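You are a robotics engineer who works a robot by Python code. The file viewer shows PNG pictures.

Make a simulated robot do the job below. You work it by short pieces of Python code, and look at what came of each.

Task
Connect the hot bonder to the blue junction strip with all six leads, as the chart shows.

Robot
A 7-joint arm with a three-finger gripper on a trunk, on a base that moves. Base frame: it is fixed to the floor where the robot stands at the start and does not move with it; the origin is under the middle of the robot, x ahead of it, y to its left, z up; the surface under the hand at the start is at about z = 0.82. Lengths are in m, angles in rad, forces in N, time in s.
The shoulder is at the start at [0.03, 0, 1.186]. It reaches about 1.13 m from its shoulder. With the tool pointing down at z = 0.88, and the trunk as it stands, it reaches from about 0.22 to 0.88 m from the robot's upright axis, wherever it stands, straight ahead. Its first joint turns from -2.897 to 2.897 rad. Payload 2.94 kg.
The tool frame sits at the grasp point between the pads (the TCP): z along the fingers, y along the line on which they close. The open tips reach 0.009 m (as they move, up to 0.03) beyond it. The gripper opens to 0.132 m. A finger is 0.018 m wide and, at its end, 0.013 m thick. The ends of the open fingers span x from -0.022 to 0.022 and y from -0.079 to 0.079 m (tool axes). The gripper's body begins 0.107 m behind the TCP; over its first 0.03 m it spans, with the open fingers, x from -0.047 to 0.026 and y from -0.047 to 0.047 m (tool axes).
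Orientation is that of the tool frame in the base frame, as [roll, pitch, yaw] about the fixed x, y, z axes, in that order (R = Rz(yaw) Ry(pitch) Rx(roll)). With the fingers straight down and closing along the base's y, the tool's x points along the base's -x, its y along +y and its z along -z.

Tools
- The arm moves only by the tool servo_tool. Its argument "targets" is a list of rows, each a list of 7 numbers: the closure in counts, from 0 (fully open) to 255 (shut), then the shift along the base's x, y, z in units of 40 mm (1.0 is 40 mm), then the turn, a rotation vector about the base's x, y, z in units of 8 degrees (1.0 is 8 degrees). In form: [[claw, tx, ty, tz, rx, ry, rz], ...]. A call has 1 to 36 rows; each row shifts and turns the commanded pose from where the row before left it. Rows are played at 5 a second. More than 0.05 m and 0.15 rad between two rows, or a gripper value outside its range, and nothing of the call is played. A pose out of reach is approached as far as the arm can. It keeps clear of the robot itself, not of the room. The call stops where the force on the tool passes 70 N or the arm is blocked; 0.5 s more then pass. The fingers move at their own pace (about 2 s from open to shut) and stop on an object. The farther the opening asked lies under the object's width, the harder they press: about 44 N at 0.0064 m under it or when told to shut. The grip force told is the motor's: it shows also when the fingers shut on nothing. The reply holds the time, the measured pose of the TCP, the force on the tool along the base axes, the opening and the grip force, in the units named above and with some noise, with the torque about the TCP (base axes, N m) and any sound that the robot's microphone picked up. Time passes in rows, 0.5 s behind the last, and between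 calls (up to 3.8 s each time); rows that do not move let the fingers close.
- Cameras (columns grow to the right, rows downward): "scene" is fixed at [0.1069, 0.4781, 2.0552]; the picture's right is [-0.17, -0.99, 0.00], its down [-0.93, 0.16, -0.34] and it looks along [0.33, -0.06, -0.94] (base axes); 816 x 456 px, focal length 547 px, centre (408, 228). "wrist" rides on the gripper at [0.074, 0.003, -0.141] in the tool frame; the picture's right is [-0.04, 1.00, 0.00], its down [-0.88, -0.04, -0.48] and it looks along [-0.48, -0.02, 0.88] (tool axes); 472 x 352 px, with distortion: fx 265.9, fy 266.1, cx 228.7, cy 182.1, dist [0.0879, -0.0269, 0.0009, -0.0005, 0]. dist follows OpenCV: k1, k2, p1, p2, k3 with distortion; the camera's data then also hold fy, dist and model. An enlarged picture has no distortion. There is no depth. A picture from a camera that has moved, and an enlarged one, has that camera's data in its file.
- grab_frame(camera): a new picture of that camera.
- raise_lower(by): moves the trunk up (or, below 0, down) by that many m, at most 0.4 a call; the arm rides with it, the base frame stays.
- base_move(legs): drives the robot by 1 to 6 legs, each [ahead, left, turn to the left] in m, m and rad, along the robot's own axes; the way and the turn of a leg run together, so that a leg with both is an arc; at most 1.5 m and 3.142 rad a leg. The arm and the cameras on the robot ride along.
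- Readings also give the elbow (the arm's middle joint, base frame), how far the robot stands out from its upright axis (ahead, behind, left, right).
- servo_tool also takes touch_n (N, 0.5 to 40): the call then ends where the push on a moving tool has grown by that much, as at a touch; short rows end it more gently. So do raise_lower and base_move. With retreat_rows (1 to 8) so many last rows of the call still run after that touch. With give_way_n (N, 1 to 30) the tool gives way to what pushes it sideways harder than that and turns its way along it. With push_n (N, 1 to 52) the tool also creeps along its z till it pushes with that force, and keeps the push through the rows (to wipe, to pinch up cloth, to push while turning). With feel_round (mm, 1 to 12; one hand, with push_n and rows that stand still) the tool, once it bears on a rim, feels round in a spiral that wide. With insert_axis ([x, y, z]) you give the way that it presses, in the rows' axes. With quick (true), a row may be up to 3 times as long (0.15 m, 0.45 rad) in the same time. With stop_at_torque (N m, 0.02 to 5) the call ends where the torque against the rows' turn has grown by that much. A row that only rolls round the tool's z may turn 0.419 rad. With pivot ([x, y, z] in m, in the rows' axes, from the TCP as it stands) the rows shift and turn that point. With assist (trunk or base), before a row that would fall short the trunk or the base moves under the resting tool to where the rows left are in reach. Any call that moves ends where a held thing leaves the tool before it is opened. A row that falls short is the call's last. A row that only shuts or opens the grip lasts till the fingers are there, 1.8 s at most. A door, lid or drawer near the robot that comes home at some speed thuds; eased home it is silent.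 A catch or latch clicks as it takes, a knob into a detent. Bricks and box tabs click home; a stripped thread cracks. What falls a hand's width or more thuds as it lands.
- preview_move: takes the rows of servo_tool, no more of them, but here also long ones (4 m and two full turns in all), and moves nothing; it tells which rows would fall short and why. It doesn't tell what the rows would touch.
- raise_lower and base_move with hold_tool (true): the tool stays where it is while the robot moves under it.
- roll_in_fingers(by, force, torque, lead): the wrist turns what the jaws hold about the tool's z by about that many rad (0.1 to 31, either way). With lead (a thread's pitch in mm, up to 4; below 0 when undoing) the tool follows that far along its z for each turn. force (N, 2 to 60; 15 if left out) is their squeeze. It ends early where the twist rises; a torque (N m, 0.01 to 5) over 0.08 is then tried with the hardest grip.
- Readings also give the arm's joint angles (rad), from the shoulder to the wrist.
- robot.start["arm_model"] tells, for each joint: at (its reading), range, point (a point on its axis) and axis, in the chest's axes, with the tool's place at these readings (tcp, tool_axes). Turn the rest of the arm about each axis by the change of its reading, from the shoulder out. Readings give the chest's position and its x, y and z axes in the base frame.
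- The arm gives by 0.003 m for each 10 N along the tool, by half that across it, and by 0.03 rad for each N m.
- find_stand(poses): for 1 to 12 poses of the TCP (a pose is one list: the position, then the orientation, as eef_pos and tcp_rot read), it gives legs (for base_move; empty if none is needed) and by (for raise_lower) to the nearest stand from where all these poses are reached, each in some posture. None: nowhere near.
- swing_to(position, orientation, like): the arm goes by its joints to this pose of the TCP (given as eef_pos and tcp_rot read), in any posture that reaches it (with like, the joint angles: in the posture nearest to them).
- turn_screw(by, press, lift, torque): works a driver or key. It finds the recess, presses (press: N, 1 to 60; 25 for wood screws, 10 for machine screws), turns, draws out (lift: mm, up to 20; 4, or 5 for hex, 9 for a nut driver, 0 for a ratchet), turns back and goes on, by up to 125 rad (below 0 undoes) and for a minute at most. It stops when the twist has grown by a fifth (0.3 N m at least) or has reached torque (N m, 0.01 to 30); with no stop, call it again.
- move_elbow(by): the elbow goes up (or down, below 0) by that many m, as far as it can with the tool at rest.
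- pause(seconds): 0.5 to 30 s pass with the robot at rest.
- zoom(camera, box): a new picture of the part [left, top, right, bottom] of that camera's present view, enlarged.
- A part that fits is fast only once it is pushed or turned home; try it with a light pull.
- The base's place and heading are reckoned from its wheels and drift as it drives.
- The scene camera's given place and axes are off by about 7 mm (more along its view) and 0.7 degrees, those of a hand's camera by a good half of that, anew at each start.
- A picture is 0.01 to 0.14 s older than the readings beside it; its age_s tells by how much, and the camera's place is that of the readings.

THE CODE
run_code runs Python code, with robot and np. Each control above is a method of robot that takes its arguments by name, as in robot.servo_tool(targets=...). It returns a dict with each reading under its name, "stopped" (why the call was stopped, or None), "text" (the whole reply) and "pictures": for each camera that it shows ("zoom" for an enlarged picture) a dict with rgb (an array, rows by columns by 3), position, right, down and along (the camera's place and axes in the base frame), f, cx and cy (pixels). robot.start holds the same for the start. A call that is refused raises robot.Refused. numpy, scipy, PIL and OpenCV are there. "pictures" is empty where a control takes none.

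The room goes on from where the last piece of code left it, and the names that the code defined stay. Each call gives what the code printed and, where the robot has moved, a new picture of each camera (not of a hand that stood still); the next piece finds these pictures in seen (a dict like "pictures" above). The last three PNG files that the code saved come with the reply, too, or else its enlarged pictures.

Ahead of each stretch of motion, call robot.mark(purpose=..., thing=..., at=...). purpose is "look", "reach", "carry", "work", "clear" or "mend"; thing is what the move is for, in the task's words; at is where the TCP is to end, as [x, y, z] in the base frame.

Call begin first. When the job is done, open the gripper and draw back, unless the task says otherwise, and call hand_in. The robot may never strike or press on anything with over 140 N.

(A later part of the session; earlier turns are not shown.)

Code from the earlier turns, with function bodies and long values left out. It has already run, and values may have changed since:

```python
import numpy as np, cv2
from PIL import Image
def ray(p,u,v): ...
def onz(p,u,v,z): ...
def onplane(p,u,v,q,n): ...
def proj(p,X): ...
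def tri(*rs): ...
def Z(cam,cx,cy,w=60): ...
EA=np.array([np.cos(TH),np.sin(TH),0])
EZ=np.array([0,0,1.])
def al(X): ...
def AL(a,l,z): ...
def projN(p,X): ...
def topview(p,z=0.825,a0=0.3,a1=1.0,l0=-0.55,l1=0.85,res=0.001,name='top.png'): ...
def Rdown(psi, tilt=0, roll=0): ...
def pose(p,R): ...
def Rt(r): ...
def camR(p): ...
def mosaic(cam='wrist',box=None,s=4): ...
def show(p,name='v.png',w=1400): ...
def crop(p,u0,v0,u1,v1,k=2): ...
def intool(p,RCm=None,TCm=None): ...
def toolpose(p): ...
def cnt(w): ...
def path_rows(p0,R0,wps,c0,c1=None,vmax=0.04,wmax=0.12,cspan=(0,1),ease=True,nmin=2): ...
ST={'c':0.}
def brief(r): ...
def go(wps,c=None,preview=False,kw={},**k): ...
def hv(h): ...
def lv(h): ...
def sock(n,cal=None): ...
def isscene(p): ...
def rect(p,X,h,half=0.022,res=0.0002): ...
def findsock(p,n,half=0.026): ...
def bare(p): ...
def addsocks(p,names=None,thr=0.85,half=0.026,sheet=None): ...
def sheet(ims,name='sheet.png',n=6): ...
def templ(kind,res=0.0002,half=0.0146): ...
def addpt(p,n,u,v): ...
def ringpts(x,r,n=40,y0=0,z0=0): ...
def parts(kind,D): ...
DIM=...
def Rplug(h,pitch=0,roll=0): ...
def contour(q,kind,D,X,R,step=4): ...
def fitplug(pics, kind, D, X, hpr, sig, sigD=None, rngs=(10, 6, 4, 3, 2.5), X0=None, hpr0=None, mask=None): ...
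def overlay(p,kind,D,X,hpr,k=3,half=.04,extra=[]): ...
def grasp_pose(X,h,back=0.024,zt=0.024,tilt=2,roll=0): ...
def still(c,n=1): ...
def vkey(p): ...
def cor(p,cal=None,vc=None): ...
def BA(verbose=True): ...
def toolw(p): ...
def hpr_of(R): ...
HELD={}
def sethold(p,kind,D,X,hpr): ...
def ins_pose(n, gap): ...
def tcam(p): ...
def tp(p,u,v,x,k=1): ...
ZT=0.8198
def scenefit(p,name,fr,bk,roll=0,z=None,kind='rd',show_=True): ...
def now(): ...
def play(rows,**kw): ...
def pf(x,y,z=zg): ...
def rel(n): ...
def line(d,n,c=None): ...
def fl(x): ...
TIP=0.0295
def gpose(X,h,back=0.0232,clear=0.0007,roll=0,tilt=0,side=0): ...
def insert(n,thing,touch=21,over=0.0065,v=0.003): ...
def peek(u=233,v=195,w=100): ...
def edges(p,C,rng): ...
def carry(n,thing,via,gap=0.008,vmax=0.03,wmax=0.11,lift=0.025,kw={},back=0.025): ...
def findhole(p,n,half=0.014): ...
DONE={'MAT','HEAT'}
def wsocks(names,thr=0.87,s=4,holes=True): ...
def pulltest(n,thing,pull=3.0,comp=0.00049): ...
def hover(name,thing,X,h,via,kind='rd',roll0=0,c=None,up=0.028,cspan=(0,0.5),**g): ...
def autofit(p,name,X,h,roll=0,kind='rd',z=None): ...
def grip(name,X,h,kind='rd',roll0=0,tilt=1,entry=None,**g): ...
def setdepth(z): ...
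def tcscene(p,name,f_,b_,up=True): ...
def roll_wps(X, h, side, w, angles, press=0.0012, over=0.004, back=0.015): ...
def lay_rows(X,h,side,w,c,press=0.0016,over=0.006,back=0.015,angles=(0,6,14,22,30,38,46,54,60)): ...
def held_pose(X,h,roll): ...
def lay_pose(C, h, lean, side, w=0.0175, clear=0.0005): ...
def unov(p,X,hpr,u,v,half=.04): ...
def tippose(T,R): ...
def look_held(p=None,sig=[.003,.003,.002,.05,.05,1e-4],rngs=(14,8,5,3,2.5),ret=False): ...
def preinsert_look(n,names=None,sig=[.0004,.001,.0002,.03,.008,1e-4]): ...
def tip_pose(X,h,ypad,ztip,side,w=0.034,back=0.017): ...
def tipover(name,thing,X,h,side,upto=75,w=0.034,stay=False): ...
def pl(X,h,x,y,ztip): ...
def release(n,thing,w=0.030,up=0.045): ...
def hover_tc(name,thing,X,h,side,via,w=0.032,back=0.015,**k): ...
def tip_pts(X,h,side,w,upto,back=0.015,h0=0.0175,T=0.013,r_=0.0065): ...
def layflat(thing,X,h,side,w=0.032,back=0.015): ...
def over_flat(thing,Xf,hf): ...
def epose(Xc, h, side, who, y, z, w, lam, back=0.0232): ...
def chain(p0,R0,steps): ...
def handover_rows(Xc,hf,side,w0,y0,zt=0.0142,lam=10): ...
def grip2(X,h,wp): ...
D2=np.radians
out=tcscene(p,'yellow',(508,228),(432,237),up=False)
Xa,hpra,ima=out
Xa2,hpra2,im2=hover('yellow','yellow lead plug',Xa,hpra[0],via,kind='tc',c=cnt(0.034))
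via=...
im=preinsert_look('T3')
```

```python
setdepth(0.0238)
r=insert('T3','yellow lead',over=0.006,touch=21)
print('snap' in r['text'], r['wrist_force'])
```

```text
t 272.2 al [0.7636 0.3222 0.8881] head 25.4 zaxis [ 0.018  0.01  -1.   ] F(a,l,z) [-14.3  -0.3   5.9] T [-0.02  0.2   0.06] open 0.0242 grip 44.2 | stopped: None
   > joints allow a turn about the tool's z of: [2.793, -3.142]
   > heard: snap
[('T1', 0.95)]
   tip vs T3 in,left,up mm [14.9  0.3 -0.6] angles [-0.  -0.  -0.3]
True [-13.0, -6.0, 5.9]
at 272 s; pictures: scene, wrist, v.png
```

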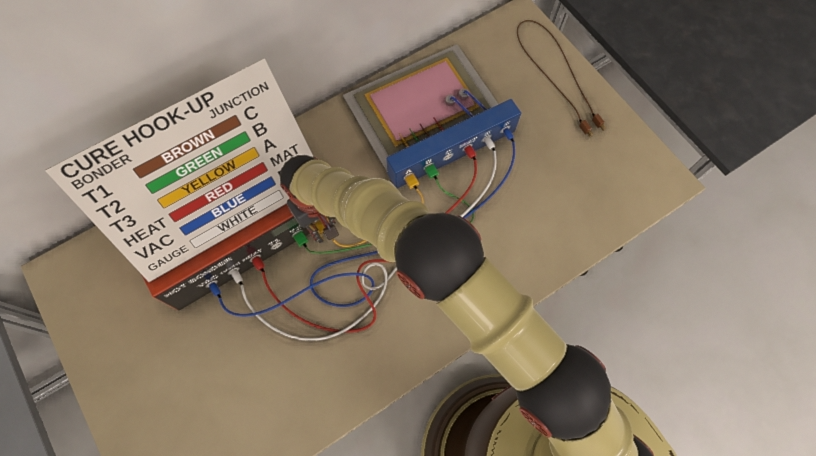

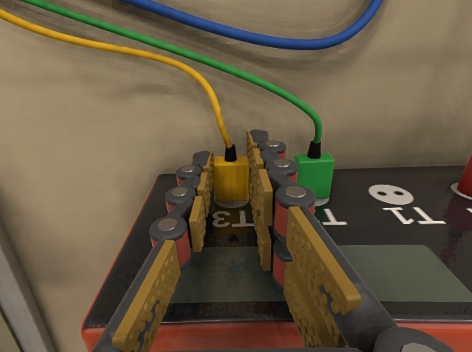

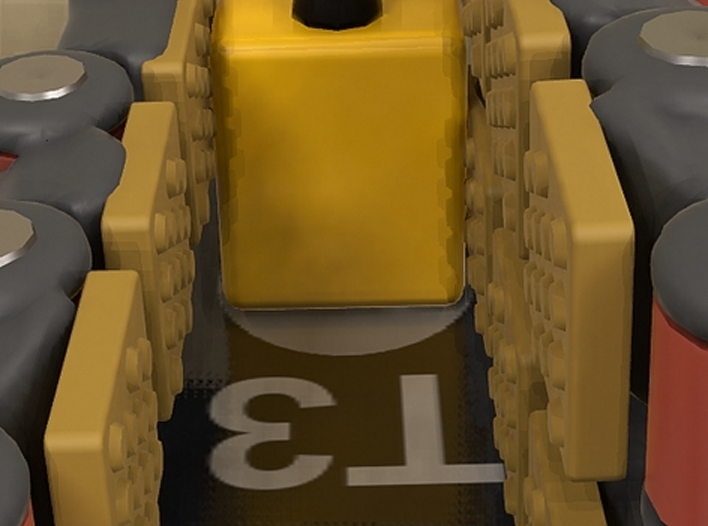

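```python
DONE.add('T3')
r=pulltest('T3','yellow lead',pull=2.5,comp=0.00045)
pb=Z('scene',590,120,136); show(pb,'b.png')
pb2=Z('scene',565,80,280); show(pb2,'b2.png')
```

```text
t 273.3 al [0.7633 0.3214 0.8881] head 25.3 zaxis [ 0.029  0.015 -0.999] F(a,l,z) [ 3.2 -1.3 -0.6] T [-0.05 -0.01  0.02] open 0.0242 grip 43.3 | stopped: None
   > mean force: [1.71, 0.22, 0.07]
   > joints allow a turn about the tool's z of: [2.793, -3.142]
   tip vs T3 in,left,up mm [14.3 -0.7  0.7] angles [-0.2  0.7 -0.3]
at 273 s; pictures: scene, wrist, b.png, b2.png
```

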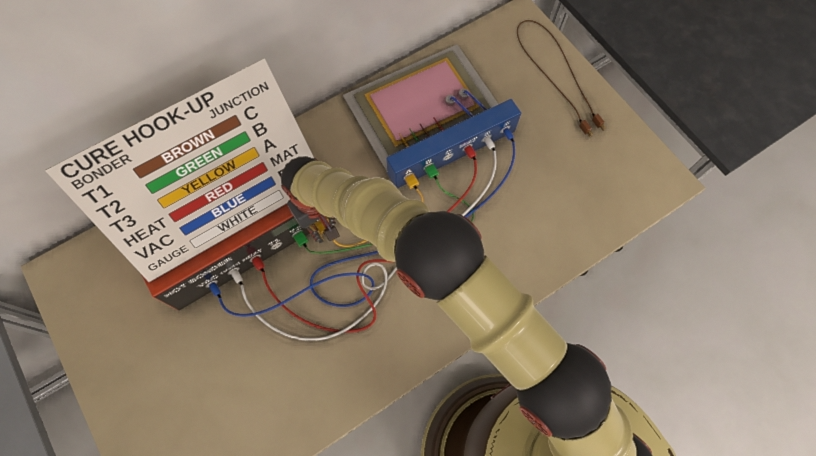

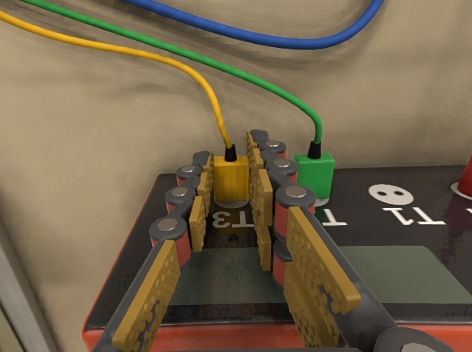

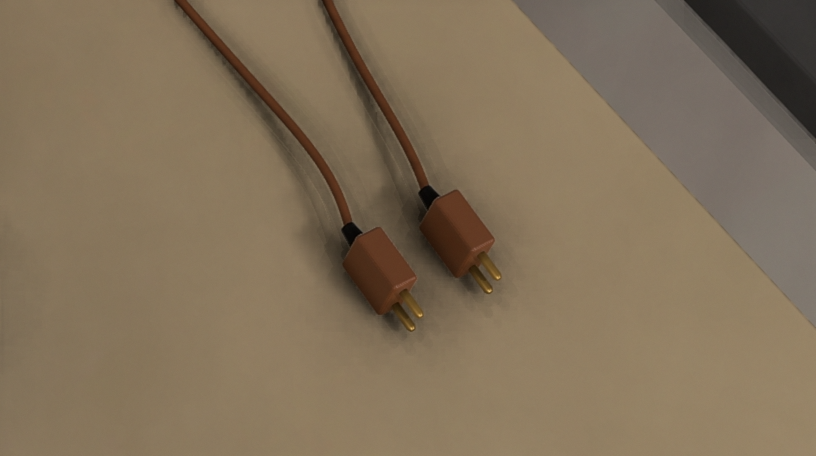

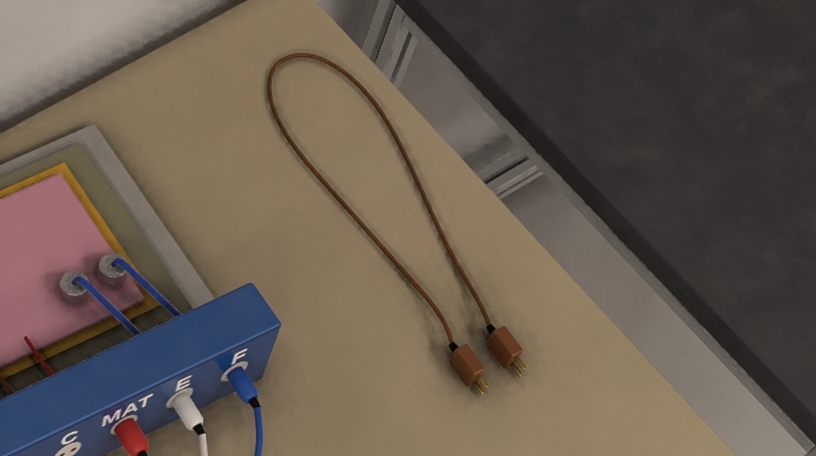

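```python
bi=tcscene(pb,'brown',(398,296),(361,245),up=True)
bo=tcscene(pb,'brown',(477,259),(438,208),up=True)
show(np.hstack([bi[2],bo[2]]))
q=cor(pb2)
pts=[(452,344),(440,316),(400,265),(350,210),(300,150),(275,110),(268,80),(280,60),(305,54),(335,64),(370,98),(400,145),(425,200),(455,262),(480,305),(489,326)]
P=np.array([onz(q,u,v,ZT+0.002) for u,v in pts]); print(np.array([al(x) for x in P])[:,:2]); print(np.linalg.norm(np.diff(P,axis=0),axis=1).sum())
for u,v in [(280,322),(252,285),(258,378),(95,127),(212,296)]:
    print((u,v),al(onz(q,u,v,0.91)),al(onz(q,u,v,ZT)))
print({n:(al(sock(n)[0]),round(np.degrees(sock(n)[1]),1)) for n in ('C','T1','T2','HEAT','B','MAT')})
```

```text
brown [ 0.6459 -0.3869  0.8316] [-161.7    0.1   90.3]
brown [ 0.6424 -0.4268  0.8316] [-161.7    0.1   90.3]
[[ 0.6883 -0.3973]
 [ 0.717  -0.4066]
 [ 0.7792 -0.4098]
 [ 0.8517 -0.4081]
 [ 0.9308 -0.4097]
 [ 0.9808 -0.4175]
 [ 1.0129 -0.433 ]
 [ 1.0259 -0.4571]
 [ 1.0187 -0.4818]
 [ 0.9935 -0.499 ]
 [ 0.9433 -0.5026]
 [ 0.8847 -0.4928]
 [ 0.823  -0.4738]
 [ 0.7547 -0.4543]
 [ 0.7066 -0.4444]
 [ 0.685  -0.4372]]
0.7312298280813311
(280, 322) [ 0.7536 -0.2327  0.91  ] [ 0.7904 -0.282   0.8198]
(252, 285) [ 0.7955 -0.2345  0.91  ] [ 0.8356 -0.2839  0.8198]
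(258, 378) [ 0.7202 -0.1852  0.91  ] [ 0.7544 -0.2308  0.8198]
(95, 127) [ 1.0016 -0.2147  0.91  ] [ 1.0579 -0.2626  0.8198]
(212, 296) [ 0.8048 -0.1995  0.91  ] [ 0.8457 -0.2463  0.8198]
{'C': (array([ 0.7661, -0.0304,  0.8646]), np.float64(19.3)), 'T1': (array([0.7877, 0.4323, 0.8646]), np.float64(24.4)), 'T2': (array([0.7884, 0.3772, 0.8646]), np.float64(24.4)), 'HEAT': (array([0.787 , 0.4873, 0.8646]), np.float64(24.4)), 'B': (array([0.7703, 0.0244, 0.8646]), np.float64(19.3)), 'MAT': (array([ 0.7618, -0.0852,  0.8646]), np.float64(19.3))}
at 273 s; pictures: v.png
```

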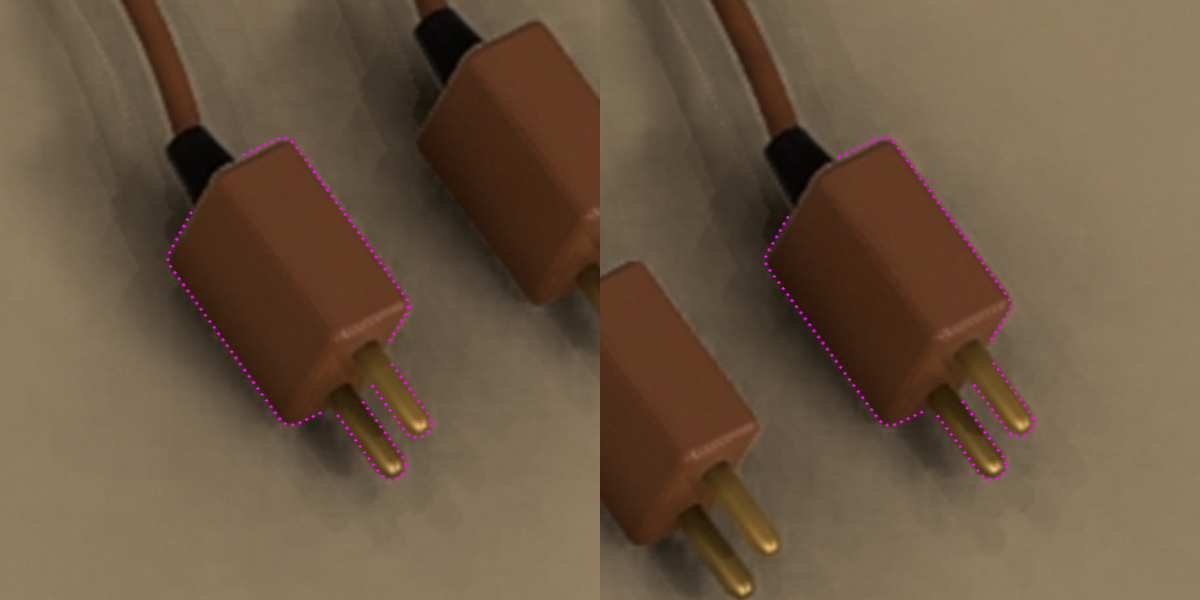

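```python
Xo,ho=bo[0],bo[1][0]; Xi,hi=bi[0],bi[1][0]
p0,R0=now()
def pv(poses):
    steps=[((AL(0.68,0.25,1.0),Rdown(D2(10))),0.032),((AL(0.64,-0.05,1.03),Rdown(D2(-70))),0.032),((AL(0.65,-0.33,0.99),Rdown(D2(-145))),0.032)]+[(P,0.032) for P in poses]
    return robot.preview_move(targets=chain(p0,R0,steps))['text']
pts=tip_pts(Xo,ho,1,0.032,90)
print([al(x) for x in (pts[0],pts[-1])], np.linalg.norm(pts[-1][:2]-[-0.0264,0.1737]))
Xfo=Xo+0.018*lv(ho); Xfo[2]=ZT+0.0063
print(pv([tip_pose(Xo,ho,-0.009,0.036,1,0.032,0.015),(pts[0],Rdown(ho)),(pts[-1],Rdown(ho)),gpose(Xfo,ho,clear=0,tilt=1),(gpose(Xfo,ho,clear=0,tilt=1)[0]+0.1*EZ,Rdown(ho))]))
for ext in (0.02,0.04,0.06):
    print(ext,pv([(pts[-1]+ext*lv(ho),Rdown(ho))])[:300])
```

```text
[array([ 0.6564, -0.4376,  0.8603]), array([ 0.6529, -0.4745,  0.8615])] 0.885270848943635
every row is in reach
0.02 would fall short: row 4 (row 4: the arm is stretched; short by 0.023 m and 0.035 rad; no clear posture reaches the last pose from here; it does with the base 0.071 m ahead and -0.071 to the left; it does with the tool turned by [0.157, -0.506, 0.0] rad about the base axes; with assist the robot look
0.04 would fall short: row 4 (row 4: the arm is stretched; short by 0.045 m and 0.052 rad; no clear posture reaches the last pose from here; it does with the base 0.071 m ahead and -0.071 to the left; it does with the tool turned by [-0.244, -0.471, 0.0] rad about the base axes; with assist the robot loo
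0.06 would fall short: row 4 (row 4: the arm is stretched; short by 0.064 m and 0.07 rad; no clear posture reaches the last pose from here; it does with the base 0.2 m ahead and 0.0 to the left; it does with the tool turned by [-0.244, -0.471, 0.0] rad about the base axes; with assist the robot looks for
at 273 s; pictures: scene, wrist
```

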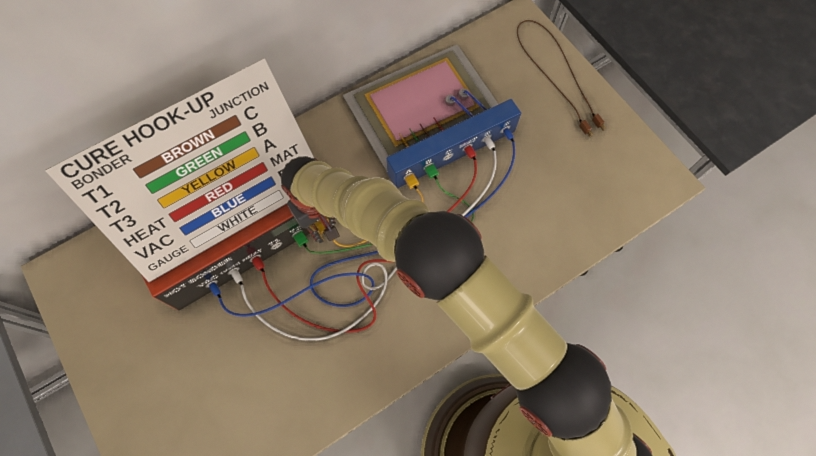

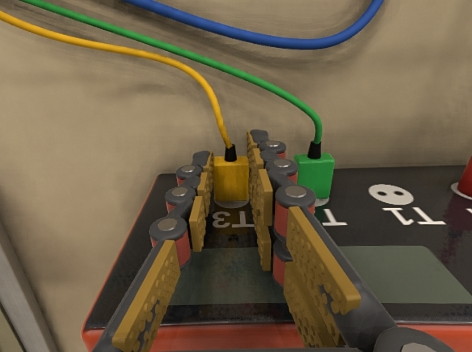

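```python
def leaned(P,h,side,w,lam):
    off=np.array([0,-side*(w/2+0.0065),TIP-0.0065]); R0_=Rdown(h); R=Rdown(h,roll=side*np.radians(lam))
    return P+R0_@off-R@off,R
W=0.030; LAM=5
print(pv([leaned(tip_pts(Xo,ho,1,W,90)[-1]+0.012*lv(ho),ho,1,W,LAM)]))
r=release('T3','yellow lead',w=0.032)
Ph,Rh=leaned(tip_pose(Xo,ho,-0.009,0.036,1,W,0.015)[0],ho,1,W,LAM)
robot.mark(purpose='reach',thing='brown lead plug',at=fl(Ph-0.024*EZ))
wp=[(AL(0.70,0.25,1.0),Rdown(D2(5))),(AL(0.65,-0.03,1.03),Rdown(D2(-70))),(AL(0.65,-0.32,0.99),Rdown(D2(-143))),(Ph+0.035*EZ,Rh),(Ph,Rh)]
p0,R0=now(); rows=path_rows(p0,R0,wp,ST['c'],cnt(W),wmax=0.125); print(len(rows)); t_=robot.preview_move(targets=rows[:36])['text']; print(t_)
if 'every row' in t_ and len(rows)<=36:
    r=go(wp,c=cnt(W),wmax=0.125)
    p=Z('wrist',225,163,118); Xo2,hpro2,im=autofit(p,'brown',Xo,ho,np.pi/2,'tc'); show(im)
```

```text
every row is in reach
t 275.4 al [0.7531 0.3215 0.9326] head 25.3 zaxis [ 0.028  0.014 -1.   ] F(a,l,z) [ 0.2  0.7 -0.1] T [0.   0.03 0.01] open 0.0318 grip 0.1 | stopped: None
   > joints allow a turn about the tool's z of: [2.793, -3.142]
30
every row is in reach
t 282.6 al [ 0.6578 -0.4323  0.8862] head -161.8 zaxis [ 0.026 -0.086 -0.996] F(a,l,z) [0.6 0.3 0.8] T [-0.02  0.04 -0.01] open 0.0301 grip 0.0 | stopped: None
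   > joints allow a turn about the tool's z of: [0.349, -5.411]
   err mm [ 0.8 -0.2 -0.9] deg [-0.19  0.06 -0.08] rows 30 q [0.771, 1.124, 0.178, 0.723, -0.082, 1.058, 2.499]
brown [ 0.6442 -0.4269  0.8316] [-161.4   -0.1   89.6]
at 283 s; pictures: scene, wrist, v.png
```

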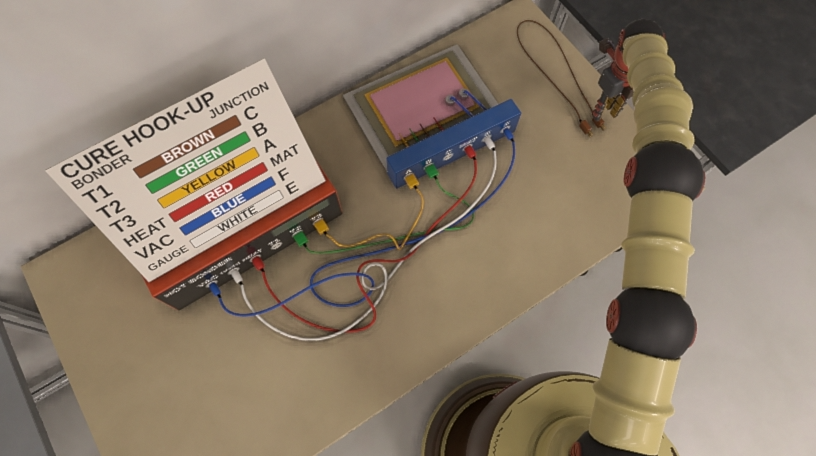

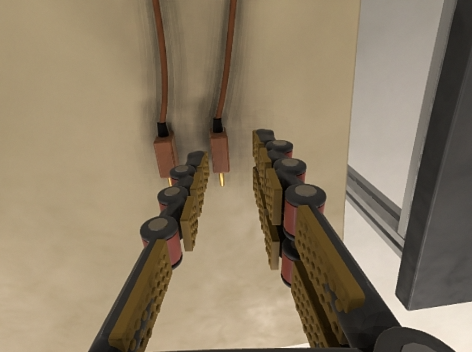

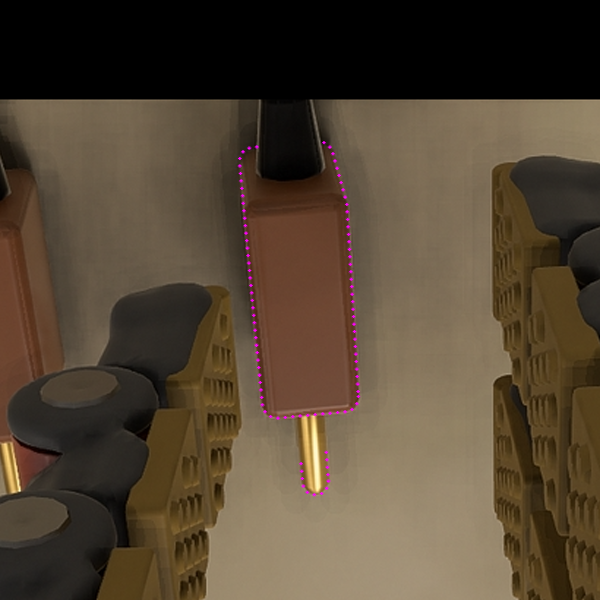

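```python
for k in range(3):
    p=Z('wrist',222,150,100)
    X_,hpr_,D_,sd=fitplug([p],'tc',DIM['tc'],Xo2,[hpro2[0],0,np.pi/2],[.004,.004,.004,.1,.003,.003],rngs=(6,4,3,2.5))
    print(al(X_),np.degrees(hpr_),sd[:3]*1000, al(toolw(p)[0]))
print(al(now()[0]))
```

```text
[ 0.6443 -0.4269  0.8318] [-161.4025   -0.0004   89.9577] [0.3047 0.0477 0.6199] [ 0.6587 -0.4322  0.8861]
[ 0.6443 -0.4269  0.8318] [-161.3979   -0.0006   89.9593] [0.3    0.0476 0.6123] [ 0.6587 -0.4322  0.8861]
[ 0.6443 -0.4269  0.8318] [-161.4009   -0.0012   89.9561] [0.3038 0.0478 0.6186] [ 0.6587 -0.4322  0.8861]
[ 0.6578 -0.4323  0.8862]
at 283 s; pictures: 1152_zoom.png, 1153_zoom.png, 1154_zoom.png
```

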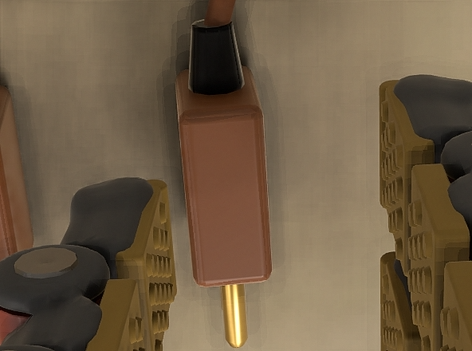

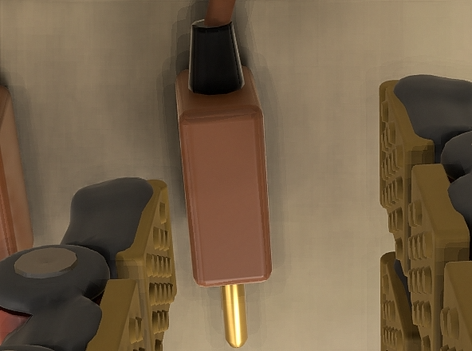

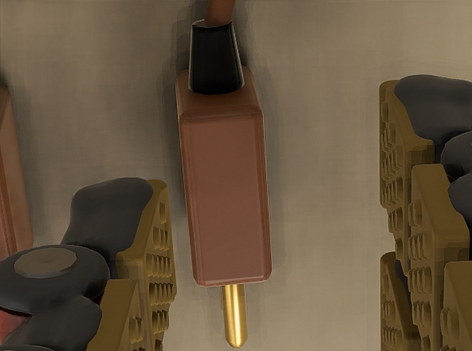

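```python
def layflat2(thing,X,h,side,w,lam,back=0.015):
    L=lambda P:leaned(P,h,side,w,lam)
    pts=[L(x)[0] for x in tip_pts(X,h,side,w,90,back)]; s0,R=L(tip_pose(X,h,-0.009,0.0105,side,w,back)[0]); p0,R0=now()
    robot.mark(purpose='work',thing=thing,at=fl(pts[-1]))
    rows=path_rows(p0,R0,[(s0+0.017*EZ,R),(s0,R)],ST['c'],vmax=0.007,ease=False); pts=[s0]+pts
    rows+=[line(b_-a_,1)[0] for a_,b_ in zip(pts[:-1],pts[1:])]
    t_=robot.preview_move(targets=rows)['text']
    if 'every row' not in t_: print(t_); return None
    r=play(rows+still(ST['c'],2)); print('off the plan, mm',(Rplug(h).T@(now()[0]-pts[-1])*1000).round(1)); return r
Xo3=Xo2-0.0005*EA; ho3=hpro2[0]
r=layflat2('brown lead plug',Xo3,ho3,1,W,LAM)
p=Z('wrist',215,180,118); Xfo=Xo3+0.018*lv(ho3); Xfo[2]=ZT+0.0063
show(overlay(p,'tc',DIM['tc'],Xfo,[ho3,0,0]))
```

```text
t 285.7 al [ 0.6537 -0.4721  0.8641] head -161.3 zaxis [ 0.029 -0.083 -0.996] F(a,l,z) [0.3 0.2 3. ] T [ 0.05 -0.03 -0.02] open 0.0301 grip 0.1 | stopped: None
   > mean force: [0.33, 0.14, 1.19]
   > joints allow a turn about the tool's z of: [0.524, -5.411]
off the plan, mm [1.1 0.8 0.8]
at 286 s; pictures: scene, wrist, v.png
```

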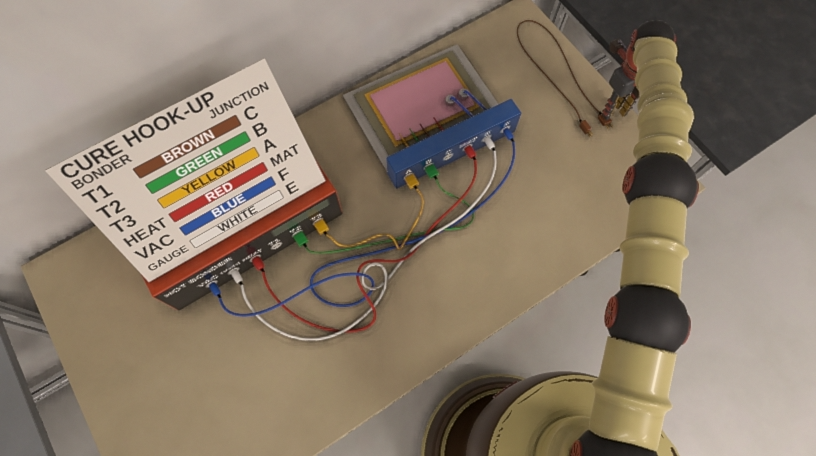

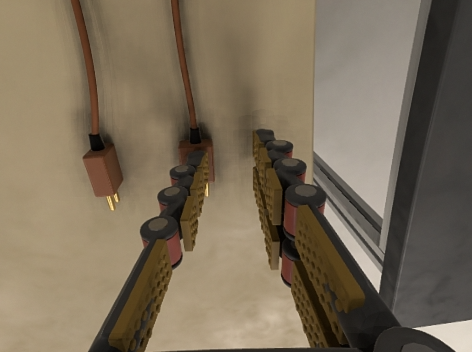

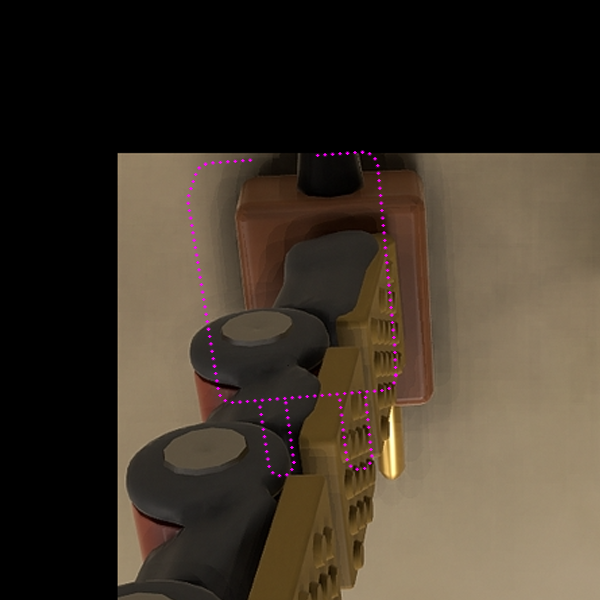

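```python
p=Z('wrist',205,168,100)
Xf,hprf,Df,sd=fitplug([p],'tc',DIM['tc'],Xfo+0.0043*lv(ho3)+0.0016*hv(ho3),[ho3-D2(2.5),0,0],[.002,.002,.0001,.05,.003,.01],rngs=(6,4,3,2.5))
print(al(Xf),np.degrees(hprf)); show(overlay(p,'tc',Df,Xf,hprf))
```

```text
[ 0.6393 -0.4494  0.8261] [-163.1557    0.0034    0.0493]
at 286 s; pictures: v.png
```

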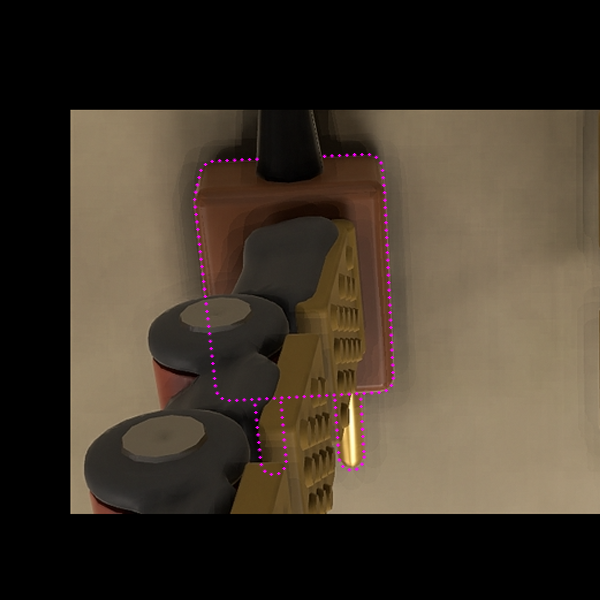

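```python
def over_flat2(thing,Xf,hf):
    p0,R0=now(); robot.mark(purpose='reach',thing=thing,at=fl(pl(Xf,hf,-0.0232,0,0)))
    rows=line(0.0042*EZ,1)+path_rows(p0+0.0038*EZ,R0,[(pl(Xf,hf,-0.0232,0,0.017),Rdown(hf,np.radians(1)))],ST['c'],vmax=0.007,wmax=0.03,ease=False)
    t_=robot.preview_move(targets=rows)['text']
    if 'every row' not in t_: print(t_); return None
    r=play(rows); p=Z('wrist',233,180,118)
    X,hpr,D,sd=fitplug([p],'tc',DIM['tc'],Xf,[hf,0,0],[.003,.003,.0003,.1,.005,.2],rngs=(14,10,6,4,3,2.5)); print(al(X),np.degrees(hpr)); return X,hpr,overlay(p,'tc',D,X,hpr)
Xg,hprg,im=over_flat2('brown lead plug',Xf,hprf[0]); show(im)
```

```text
t 287.6 al [ 0.6625 -0.4522  0.8669] head -163.1 zaxis [-0.019 -0.006 -1.   ] F(a,l,z) [ 0.3 -0.1  0.1] T [-0.06 -0.07 -0.01] open 0.0301 grip 0.0 | stopped: None
   > joints allow a turn about the tool's z of: [0.524, -5.411]
[ 0.6378 -0.4479  0.8258] [-162.5662   -0.0768   -0.6841]
at 288 s; pictures: scene, wrist, v.png
```

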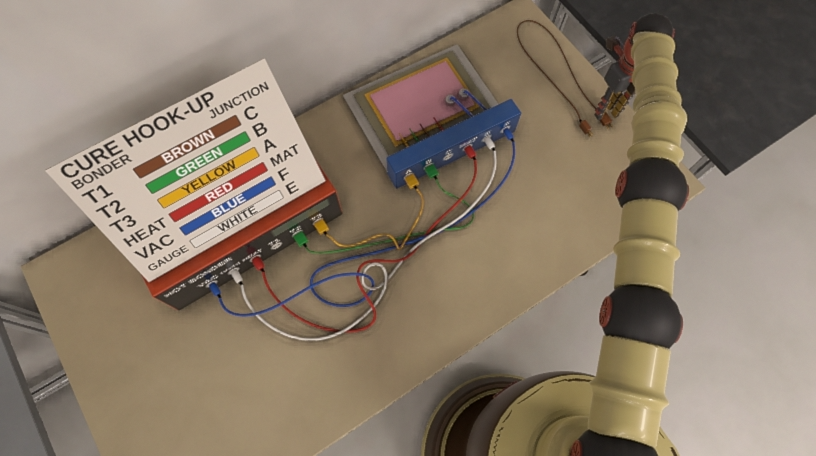

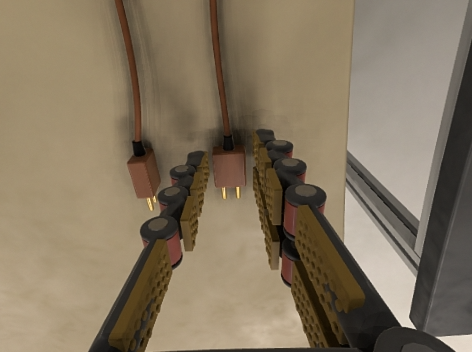

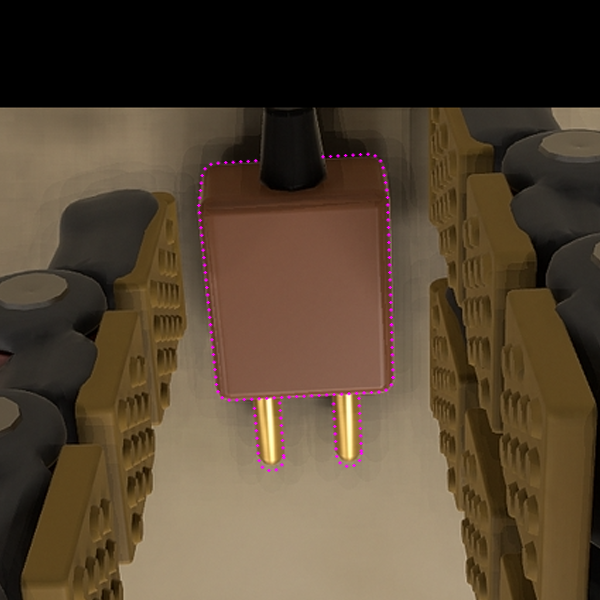

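```python
Xg=Xg.copy(); Xg[2]=ZT+0.0063
print(al(toolw(Z('wrist',233,180,118))[0]),al(now()[0]))
Xg2=Xg+0.5*(now()[0]-toolw(Z('wrist',233,180,118))[0])*[1,1,0]
im=grip('brown',Xg2,hprg[0],kind='tc',back=0.0232)
if im is not None: show(im)
```

```text
[ 0.6617 -0.4521  0.8666] [ 0.6625 -0.4522  0.8669]
t 289.7 al [ 0.6608 -0.4498  0.8499] head -162.6 zaxis [-0.013 -0.008 -1.   ] F(a,l,z) [ 0.5 -0.2  1.8] T [-0.06 -0.05 -0.04] open 0.0301 grip 0.2 | stopped: stopped in row 7: the force on the tool changed by as much as was asked; the commanded pose now lies on the row's line, as far along as the tool got
   > joints allow a turn about the tool's z of: [0.524, -5.411]
   > stopped in row 7: the force on the tool changed by as much as was asked; the commanded pose now lies on the row's line, as far along as the tool got
   off the planned grip pose, mm [ 0.9 -0.7  0.2]
t 291.5 al [ 0.66   -0.4492  0.8499] head -162.8 zaxis [-0.016 -0.006 -1.   ] F(a,l,z) [ 0.   0.3 -0.1] T [-0.01 -0.01  0.01] open 0.024 grip 44.0 | stopped: None
   > mean force: [-0.1, -0.19, 0.91]
   > joints allow a turn about the tool's z of: [0.524, -5.411]
[]
   expected in hand [-21.5   0.   24.2]
in hand mm [-22.4  -0.4  24.1] axis [-1.    -0.002  0.021] side [-0.002  1.     0.014]
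   plug at [ 0.6359 -0.4463  0.8259] [-162.9   -0.3   -0.7] sd [0.16 0.03 0.25] [0.1 0.3 0.6]
at 291 s; pictures: scene, wrist, v.png
```

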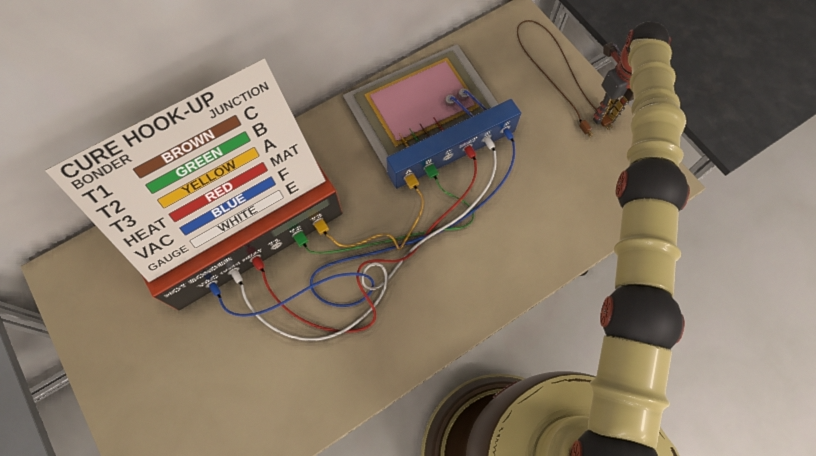

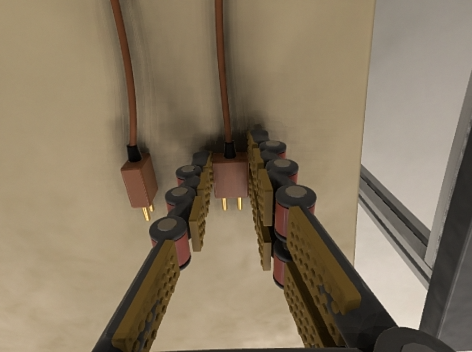

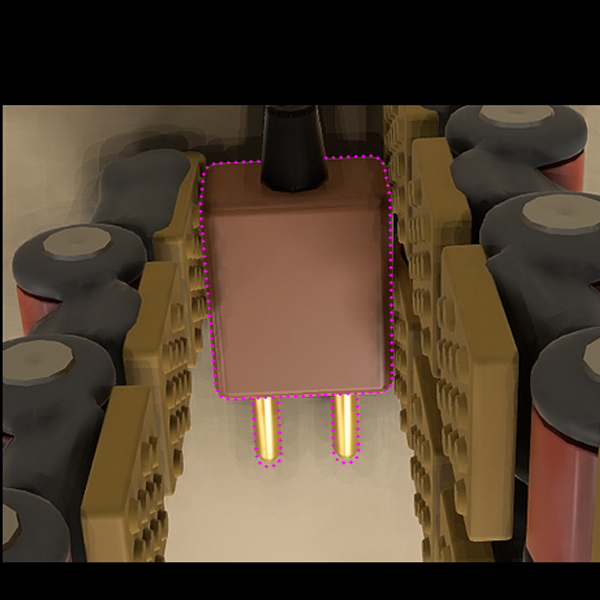

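```python
pc=Z('scene',455,185,150); q=cor(pc)
from PIL import ImageDraw
im=Image.fromarray(pc['rgb']).copy(); d=ImageDraw.Draw(im)
setdepth(0.0238)
def prj(q,X):
    v=X-np.array(q['position']); z=v@np.array(q['along']); return (q['cx']+q['f']*(v@np.array(q['right']))/z,q['cy']+q['f']*(v@np.array(q['down']))/z)
Pi,Ri=ins_pose('C',0.008)
for back,col in ((0,'cyan'),(0.02,'magenta')):
    for poly in ([(-.022,.012),(.022,.012),(.022,.025),(-.022,.025)],[(-.009,-.012),(.009,-.012),(.009,-.025),(-.009,-.025)]):
        d.polygon([prj(q,Pi-back*hv(sock('C')[1])+Ri@np.array([x,y,TIP])) for x,y in poly],outline=col)
im.save('c.png'); print(al(Pi))
```

```text
[ 0.7209 -0.0268  0.8879]
at 291 s; pictures: c.png
```

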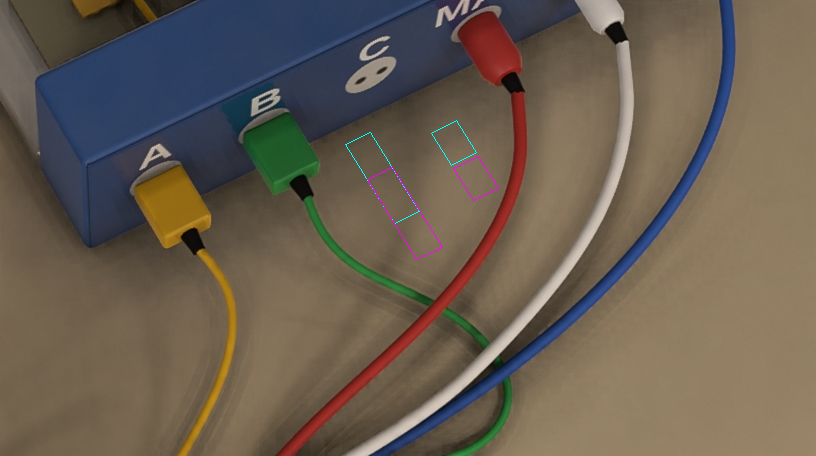

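```python
via=[(AL(0.645,-0.425,0.96),Rdown(D2(-153))),(AL(0.62,-0.35,1.06),Rdown(D2(-118))),(AL(0.59,-0.21,1.08),Rdown(D2(-62))),(AL(0.635,-0.06,1.01),Rdown(D2(0))),(AL(0.695,-0.026,0.935),Rdown(D2(19.3),D2(1)))]
r=carry('C','brown lead',via,gap=0.008,vmax=0.03,wmax=0.125,back=0.012)
if r is not None:
    im=preinsert_look('C'); show(im)
```

```text
t 299.2 al [ 0.7215 -0.0264  0.8864] head 19.2 zaxis [ 0.014  0.019 -1.   ] F(a,l,z) [-0.5  0.4 -0.1] T [-0.01  0.    0.  ] open 0.024 grip 44.5 | stopped: None
   > joints allow a turn about the tool's z of: [3.142, -2.618]
rows 33 q [0.297, 0.649, 0.449, 1.286, 0.028, 0.737, -0.246]
[('C', 0.9)]
in hand mm [-22.1  -0.7  23.9] axis [-0.999 -0.016  0.029] side [-0.015  1.     0.014]
   plug at [ 0.7438 -0.0289  0.8617] [18.4 -0.6 -0. ] sd [0.12 0.04 0.17] [0.1 0.4 0.6]
   tip vs C in,left,up mm [-7.7 -0.5 -3.1] angles [-0.9 -0.6 -0. ]
at 299 s; pictures: scene, wrist, v.png
```

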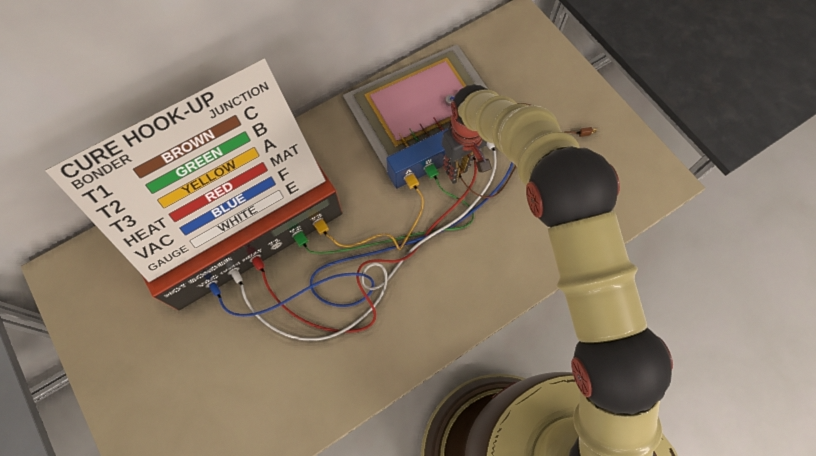

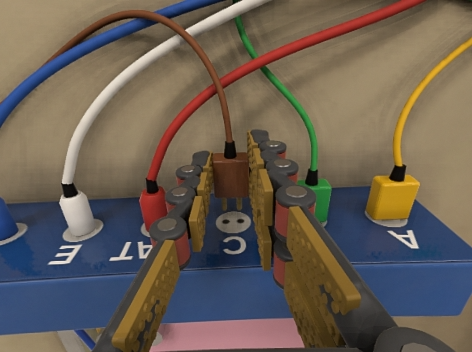

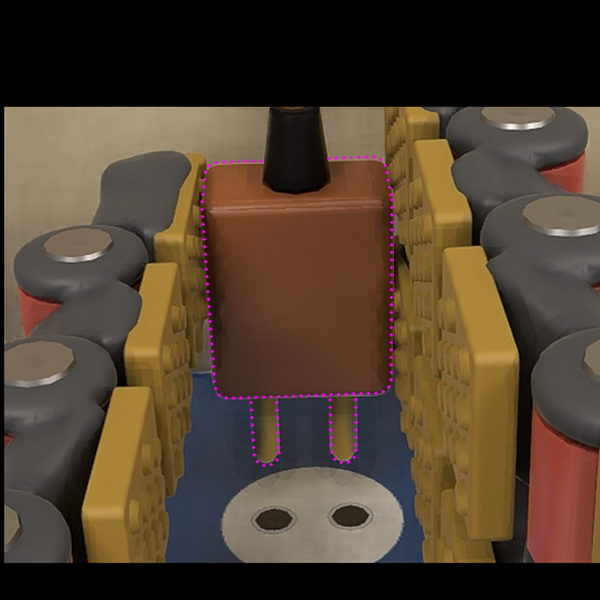

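```python
p=Z('wrist',233,205,80); q=cor(p); S,h=sock('C')
im=Image.fromarray(p['rgb']).resize((944,704),Image.LANCZOS); d=ImageDraw.Draw(im)
t,R=now(); Xp=t+R@HELD['x']; Rp=R@HELD['R']
for y in (-0.0055,0.0055):
    for X,col in ((S+y*lv(h),'cyan'),(Xp+Rp@np.array([0.0146,y,0]),'magenta')):
        u,v=projN(q,X)*2; d.ellipse([u-3,v-3,u+3,v+3],outline=col)
im.save('c.png'); print(al(t),al(toolw(p)[0]))
```

```text
[ 0.7214 -0.0268  0.8852] [ 0.7214 -0.0268  0.8852]
at 299 s; pictures: c.png
```

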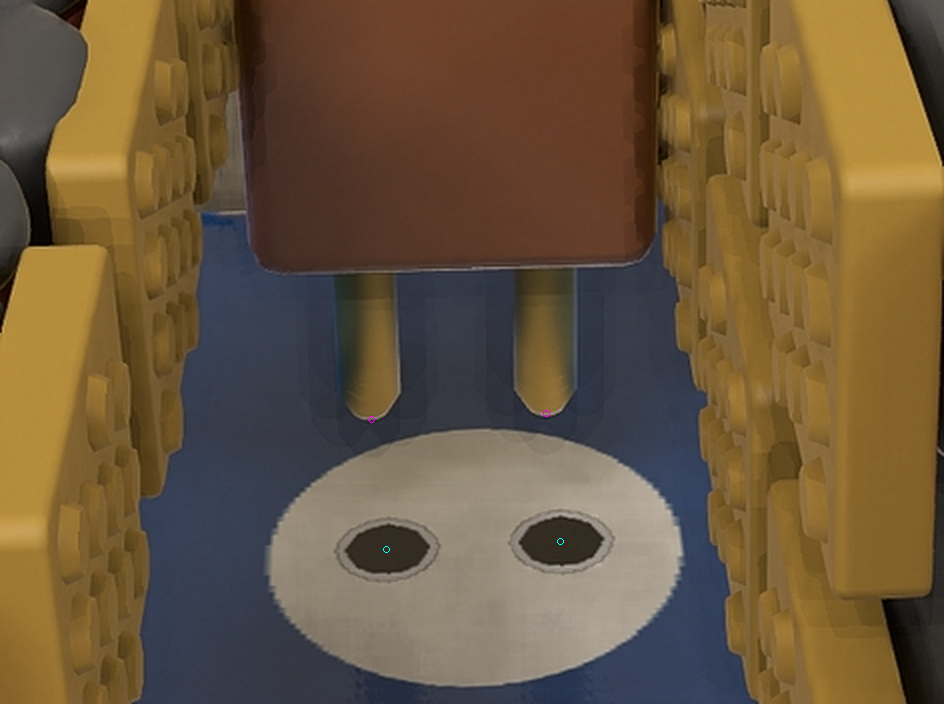

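```python
setdepth(0.0234); rel('C')
r=insert('C','brown lead',over=0.006,touch=21)
print('snap' in r['text'], r['wrist_force'])
```

```text
tip vs C in,left,up mm [-8.1 -0.5 -2.6] angles [-0.9 -0.6 -0. ]
t 302.0 al [ 0.7434 -0.0281  0.8891] head 20.5 zaxis [ 0.014  0.017 -1.   ] F(a,l,z) [-14.   -0.5  -0.1] T [-0.09  0.26 -0.07] open 0.024 grip 43.9 | stopped: None
   > joints allow a turn about the tool's z of: [3.142, -2.618]
   > heard: snap
[]
   tip vs C in,left,up mm [14.   0.6  1.3] angles [ 0.3 -0.6 -0.1]
True [-12.6, -6.1, -0.1]
at 302 s; pictures: scene, wrist, v.png
```

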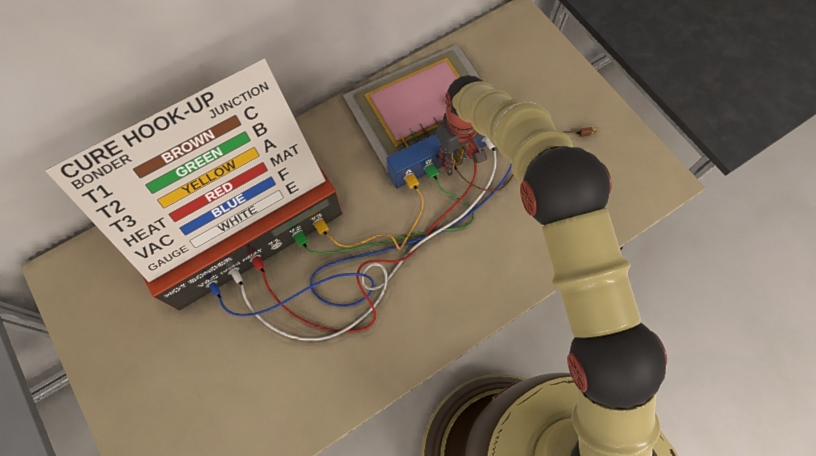

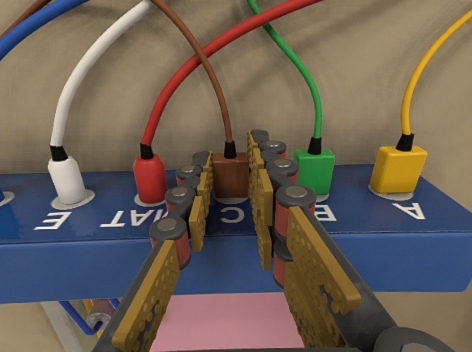

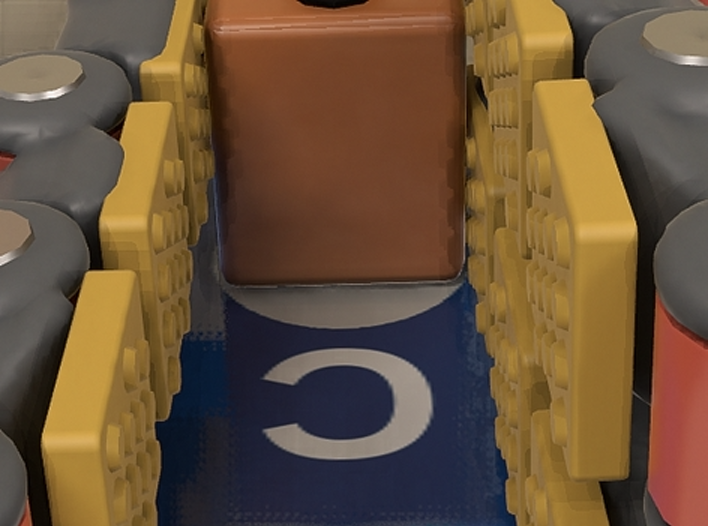

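```python
DONE.add('C')
r=pulltest('C','brown lead',pull=3.0,comp=0.00045)
pb=Z('scene',575,125,136); show(pb,'b.png')
pb2=Z('scene',545,130,250); show(pb2,'b2.png')
```

```text
t 303.0 al [ 0.7436 -0.0285  0.8877] head 20.4 zaxis [ 0.031  0.022 -0.999] F(a,l,z) [ 1.1 -1.2 -3.5] T [-0.1   0.08 -0.03] open 0.024 grip 43.6 | stopped: None
   > mean force: [-0.04, -1.1, -2.79]
   > joints allow a turn about the tool's z of: [3.142, -2.618]
   tip vs C in,left,up mm [14.6  0.2  0.5] angles [ 0.3  0.4 -0.2]
at 303 s; pictures: scene, wrist, b.png, b2.png
```

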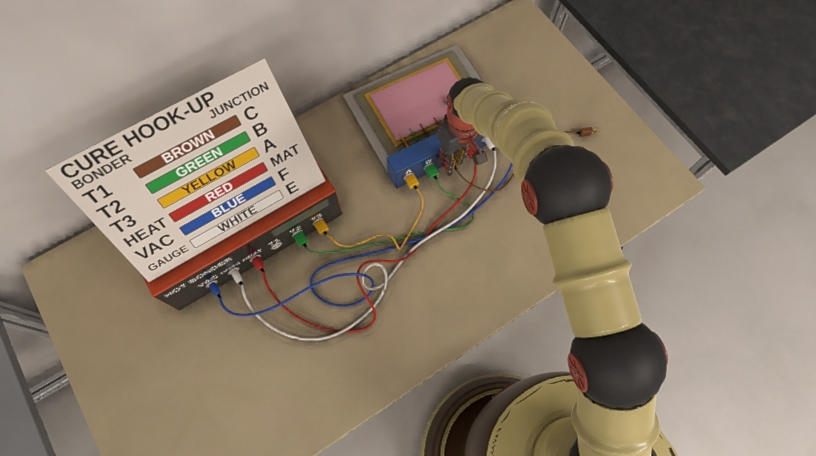

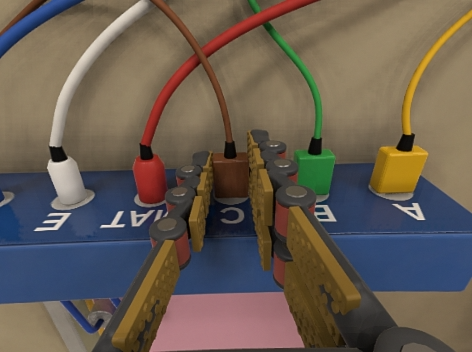

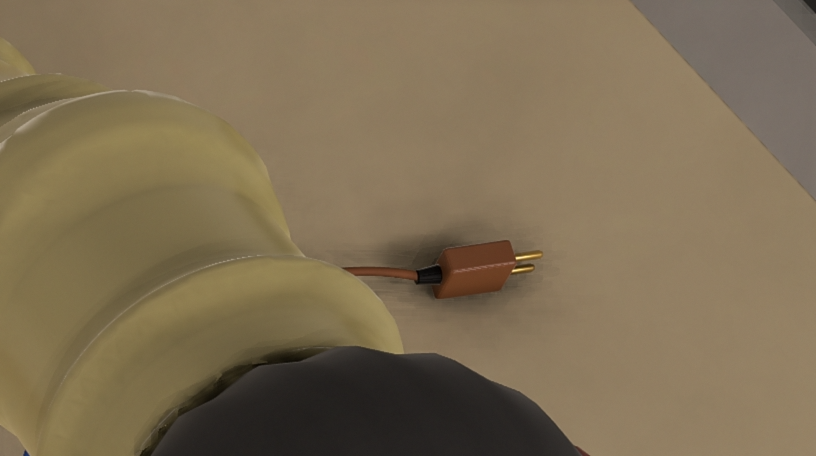

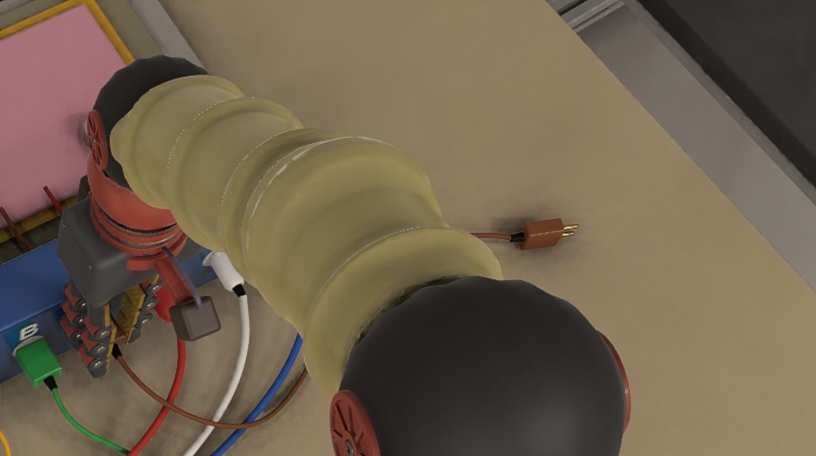

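```python
h=sock('C')[1]
r=play(line(-0.0016*hv(h)-0.0005*EZ,1)+still(ST['c'],2)); rel('C')
bl=tcscene(pb,'brown',(508,264),(440,273),up=True); show(bl[2])
```

```text
t 303.7 al [ 0.7424 -0.0286  0.8875] head 20.4 zaxis [ 0.035  0.024 -0.999] F(a,l,z) [ 7.  -1.4 -5. ] T [-0.1  -0.01 -0.01] open 0.024 grip 43.8 | stopped: None
   > mean force: [5.51, 1.59, -5.28]
   > joints allow a turn about the tool's z of: [3.142, -2.618]
   tip vs C in,left,up mm [13.5 -0.   0.5] angles [ 0.3  0.7 -0.2]
brown [ 0.6431 -0.3938  0.8316] [-89.8  -0.1  90.6]
at 304 s; pictures: scene, wrist, v.png
```

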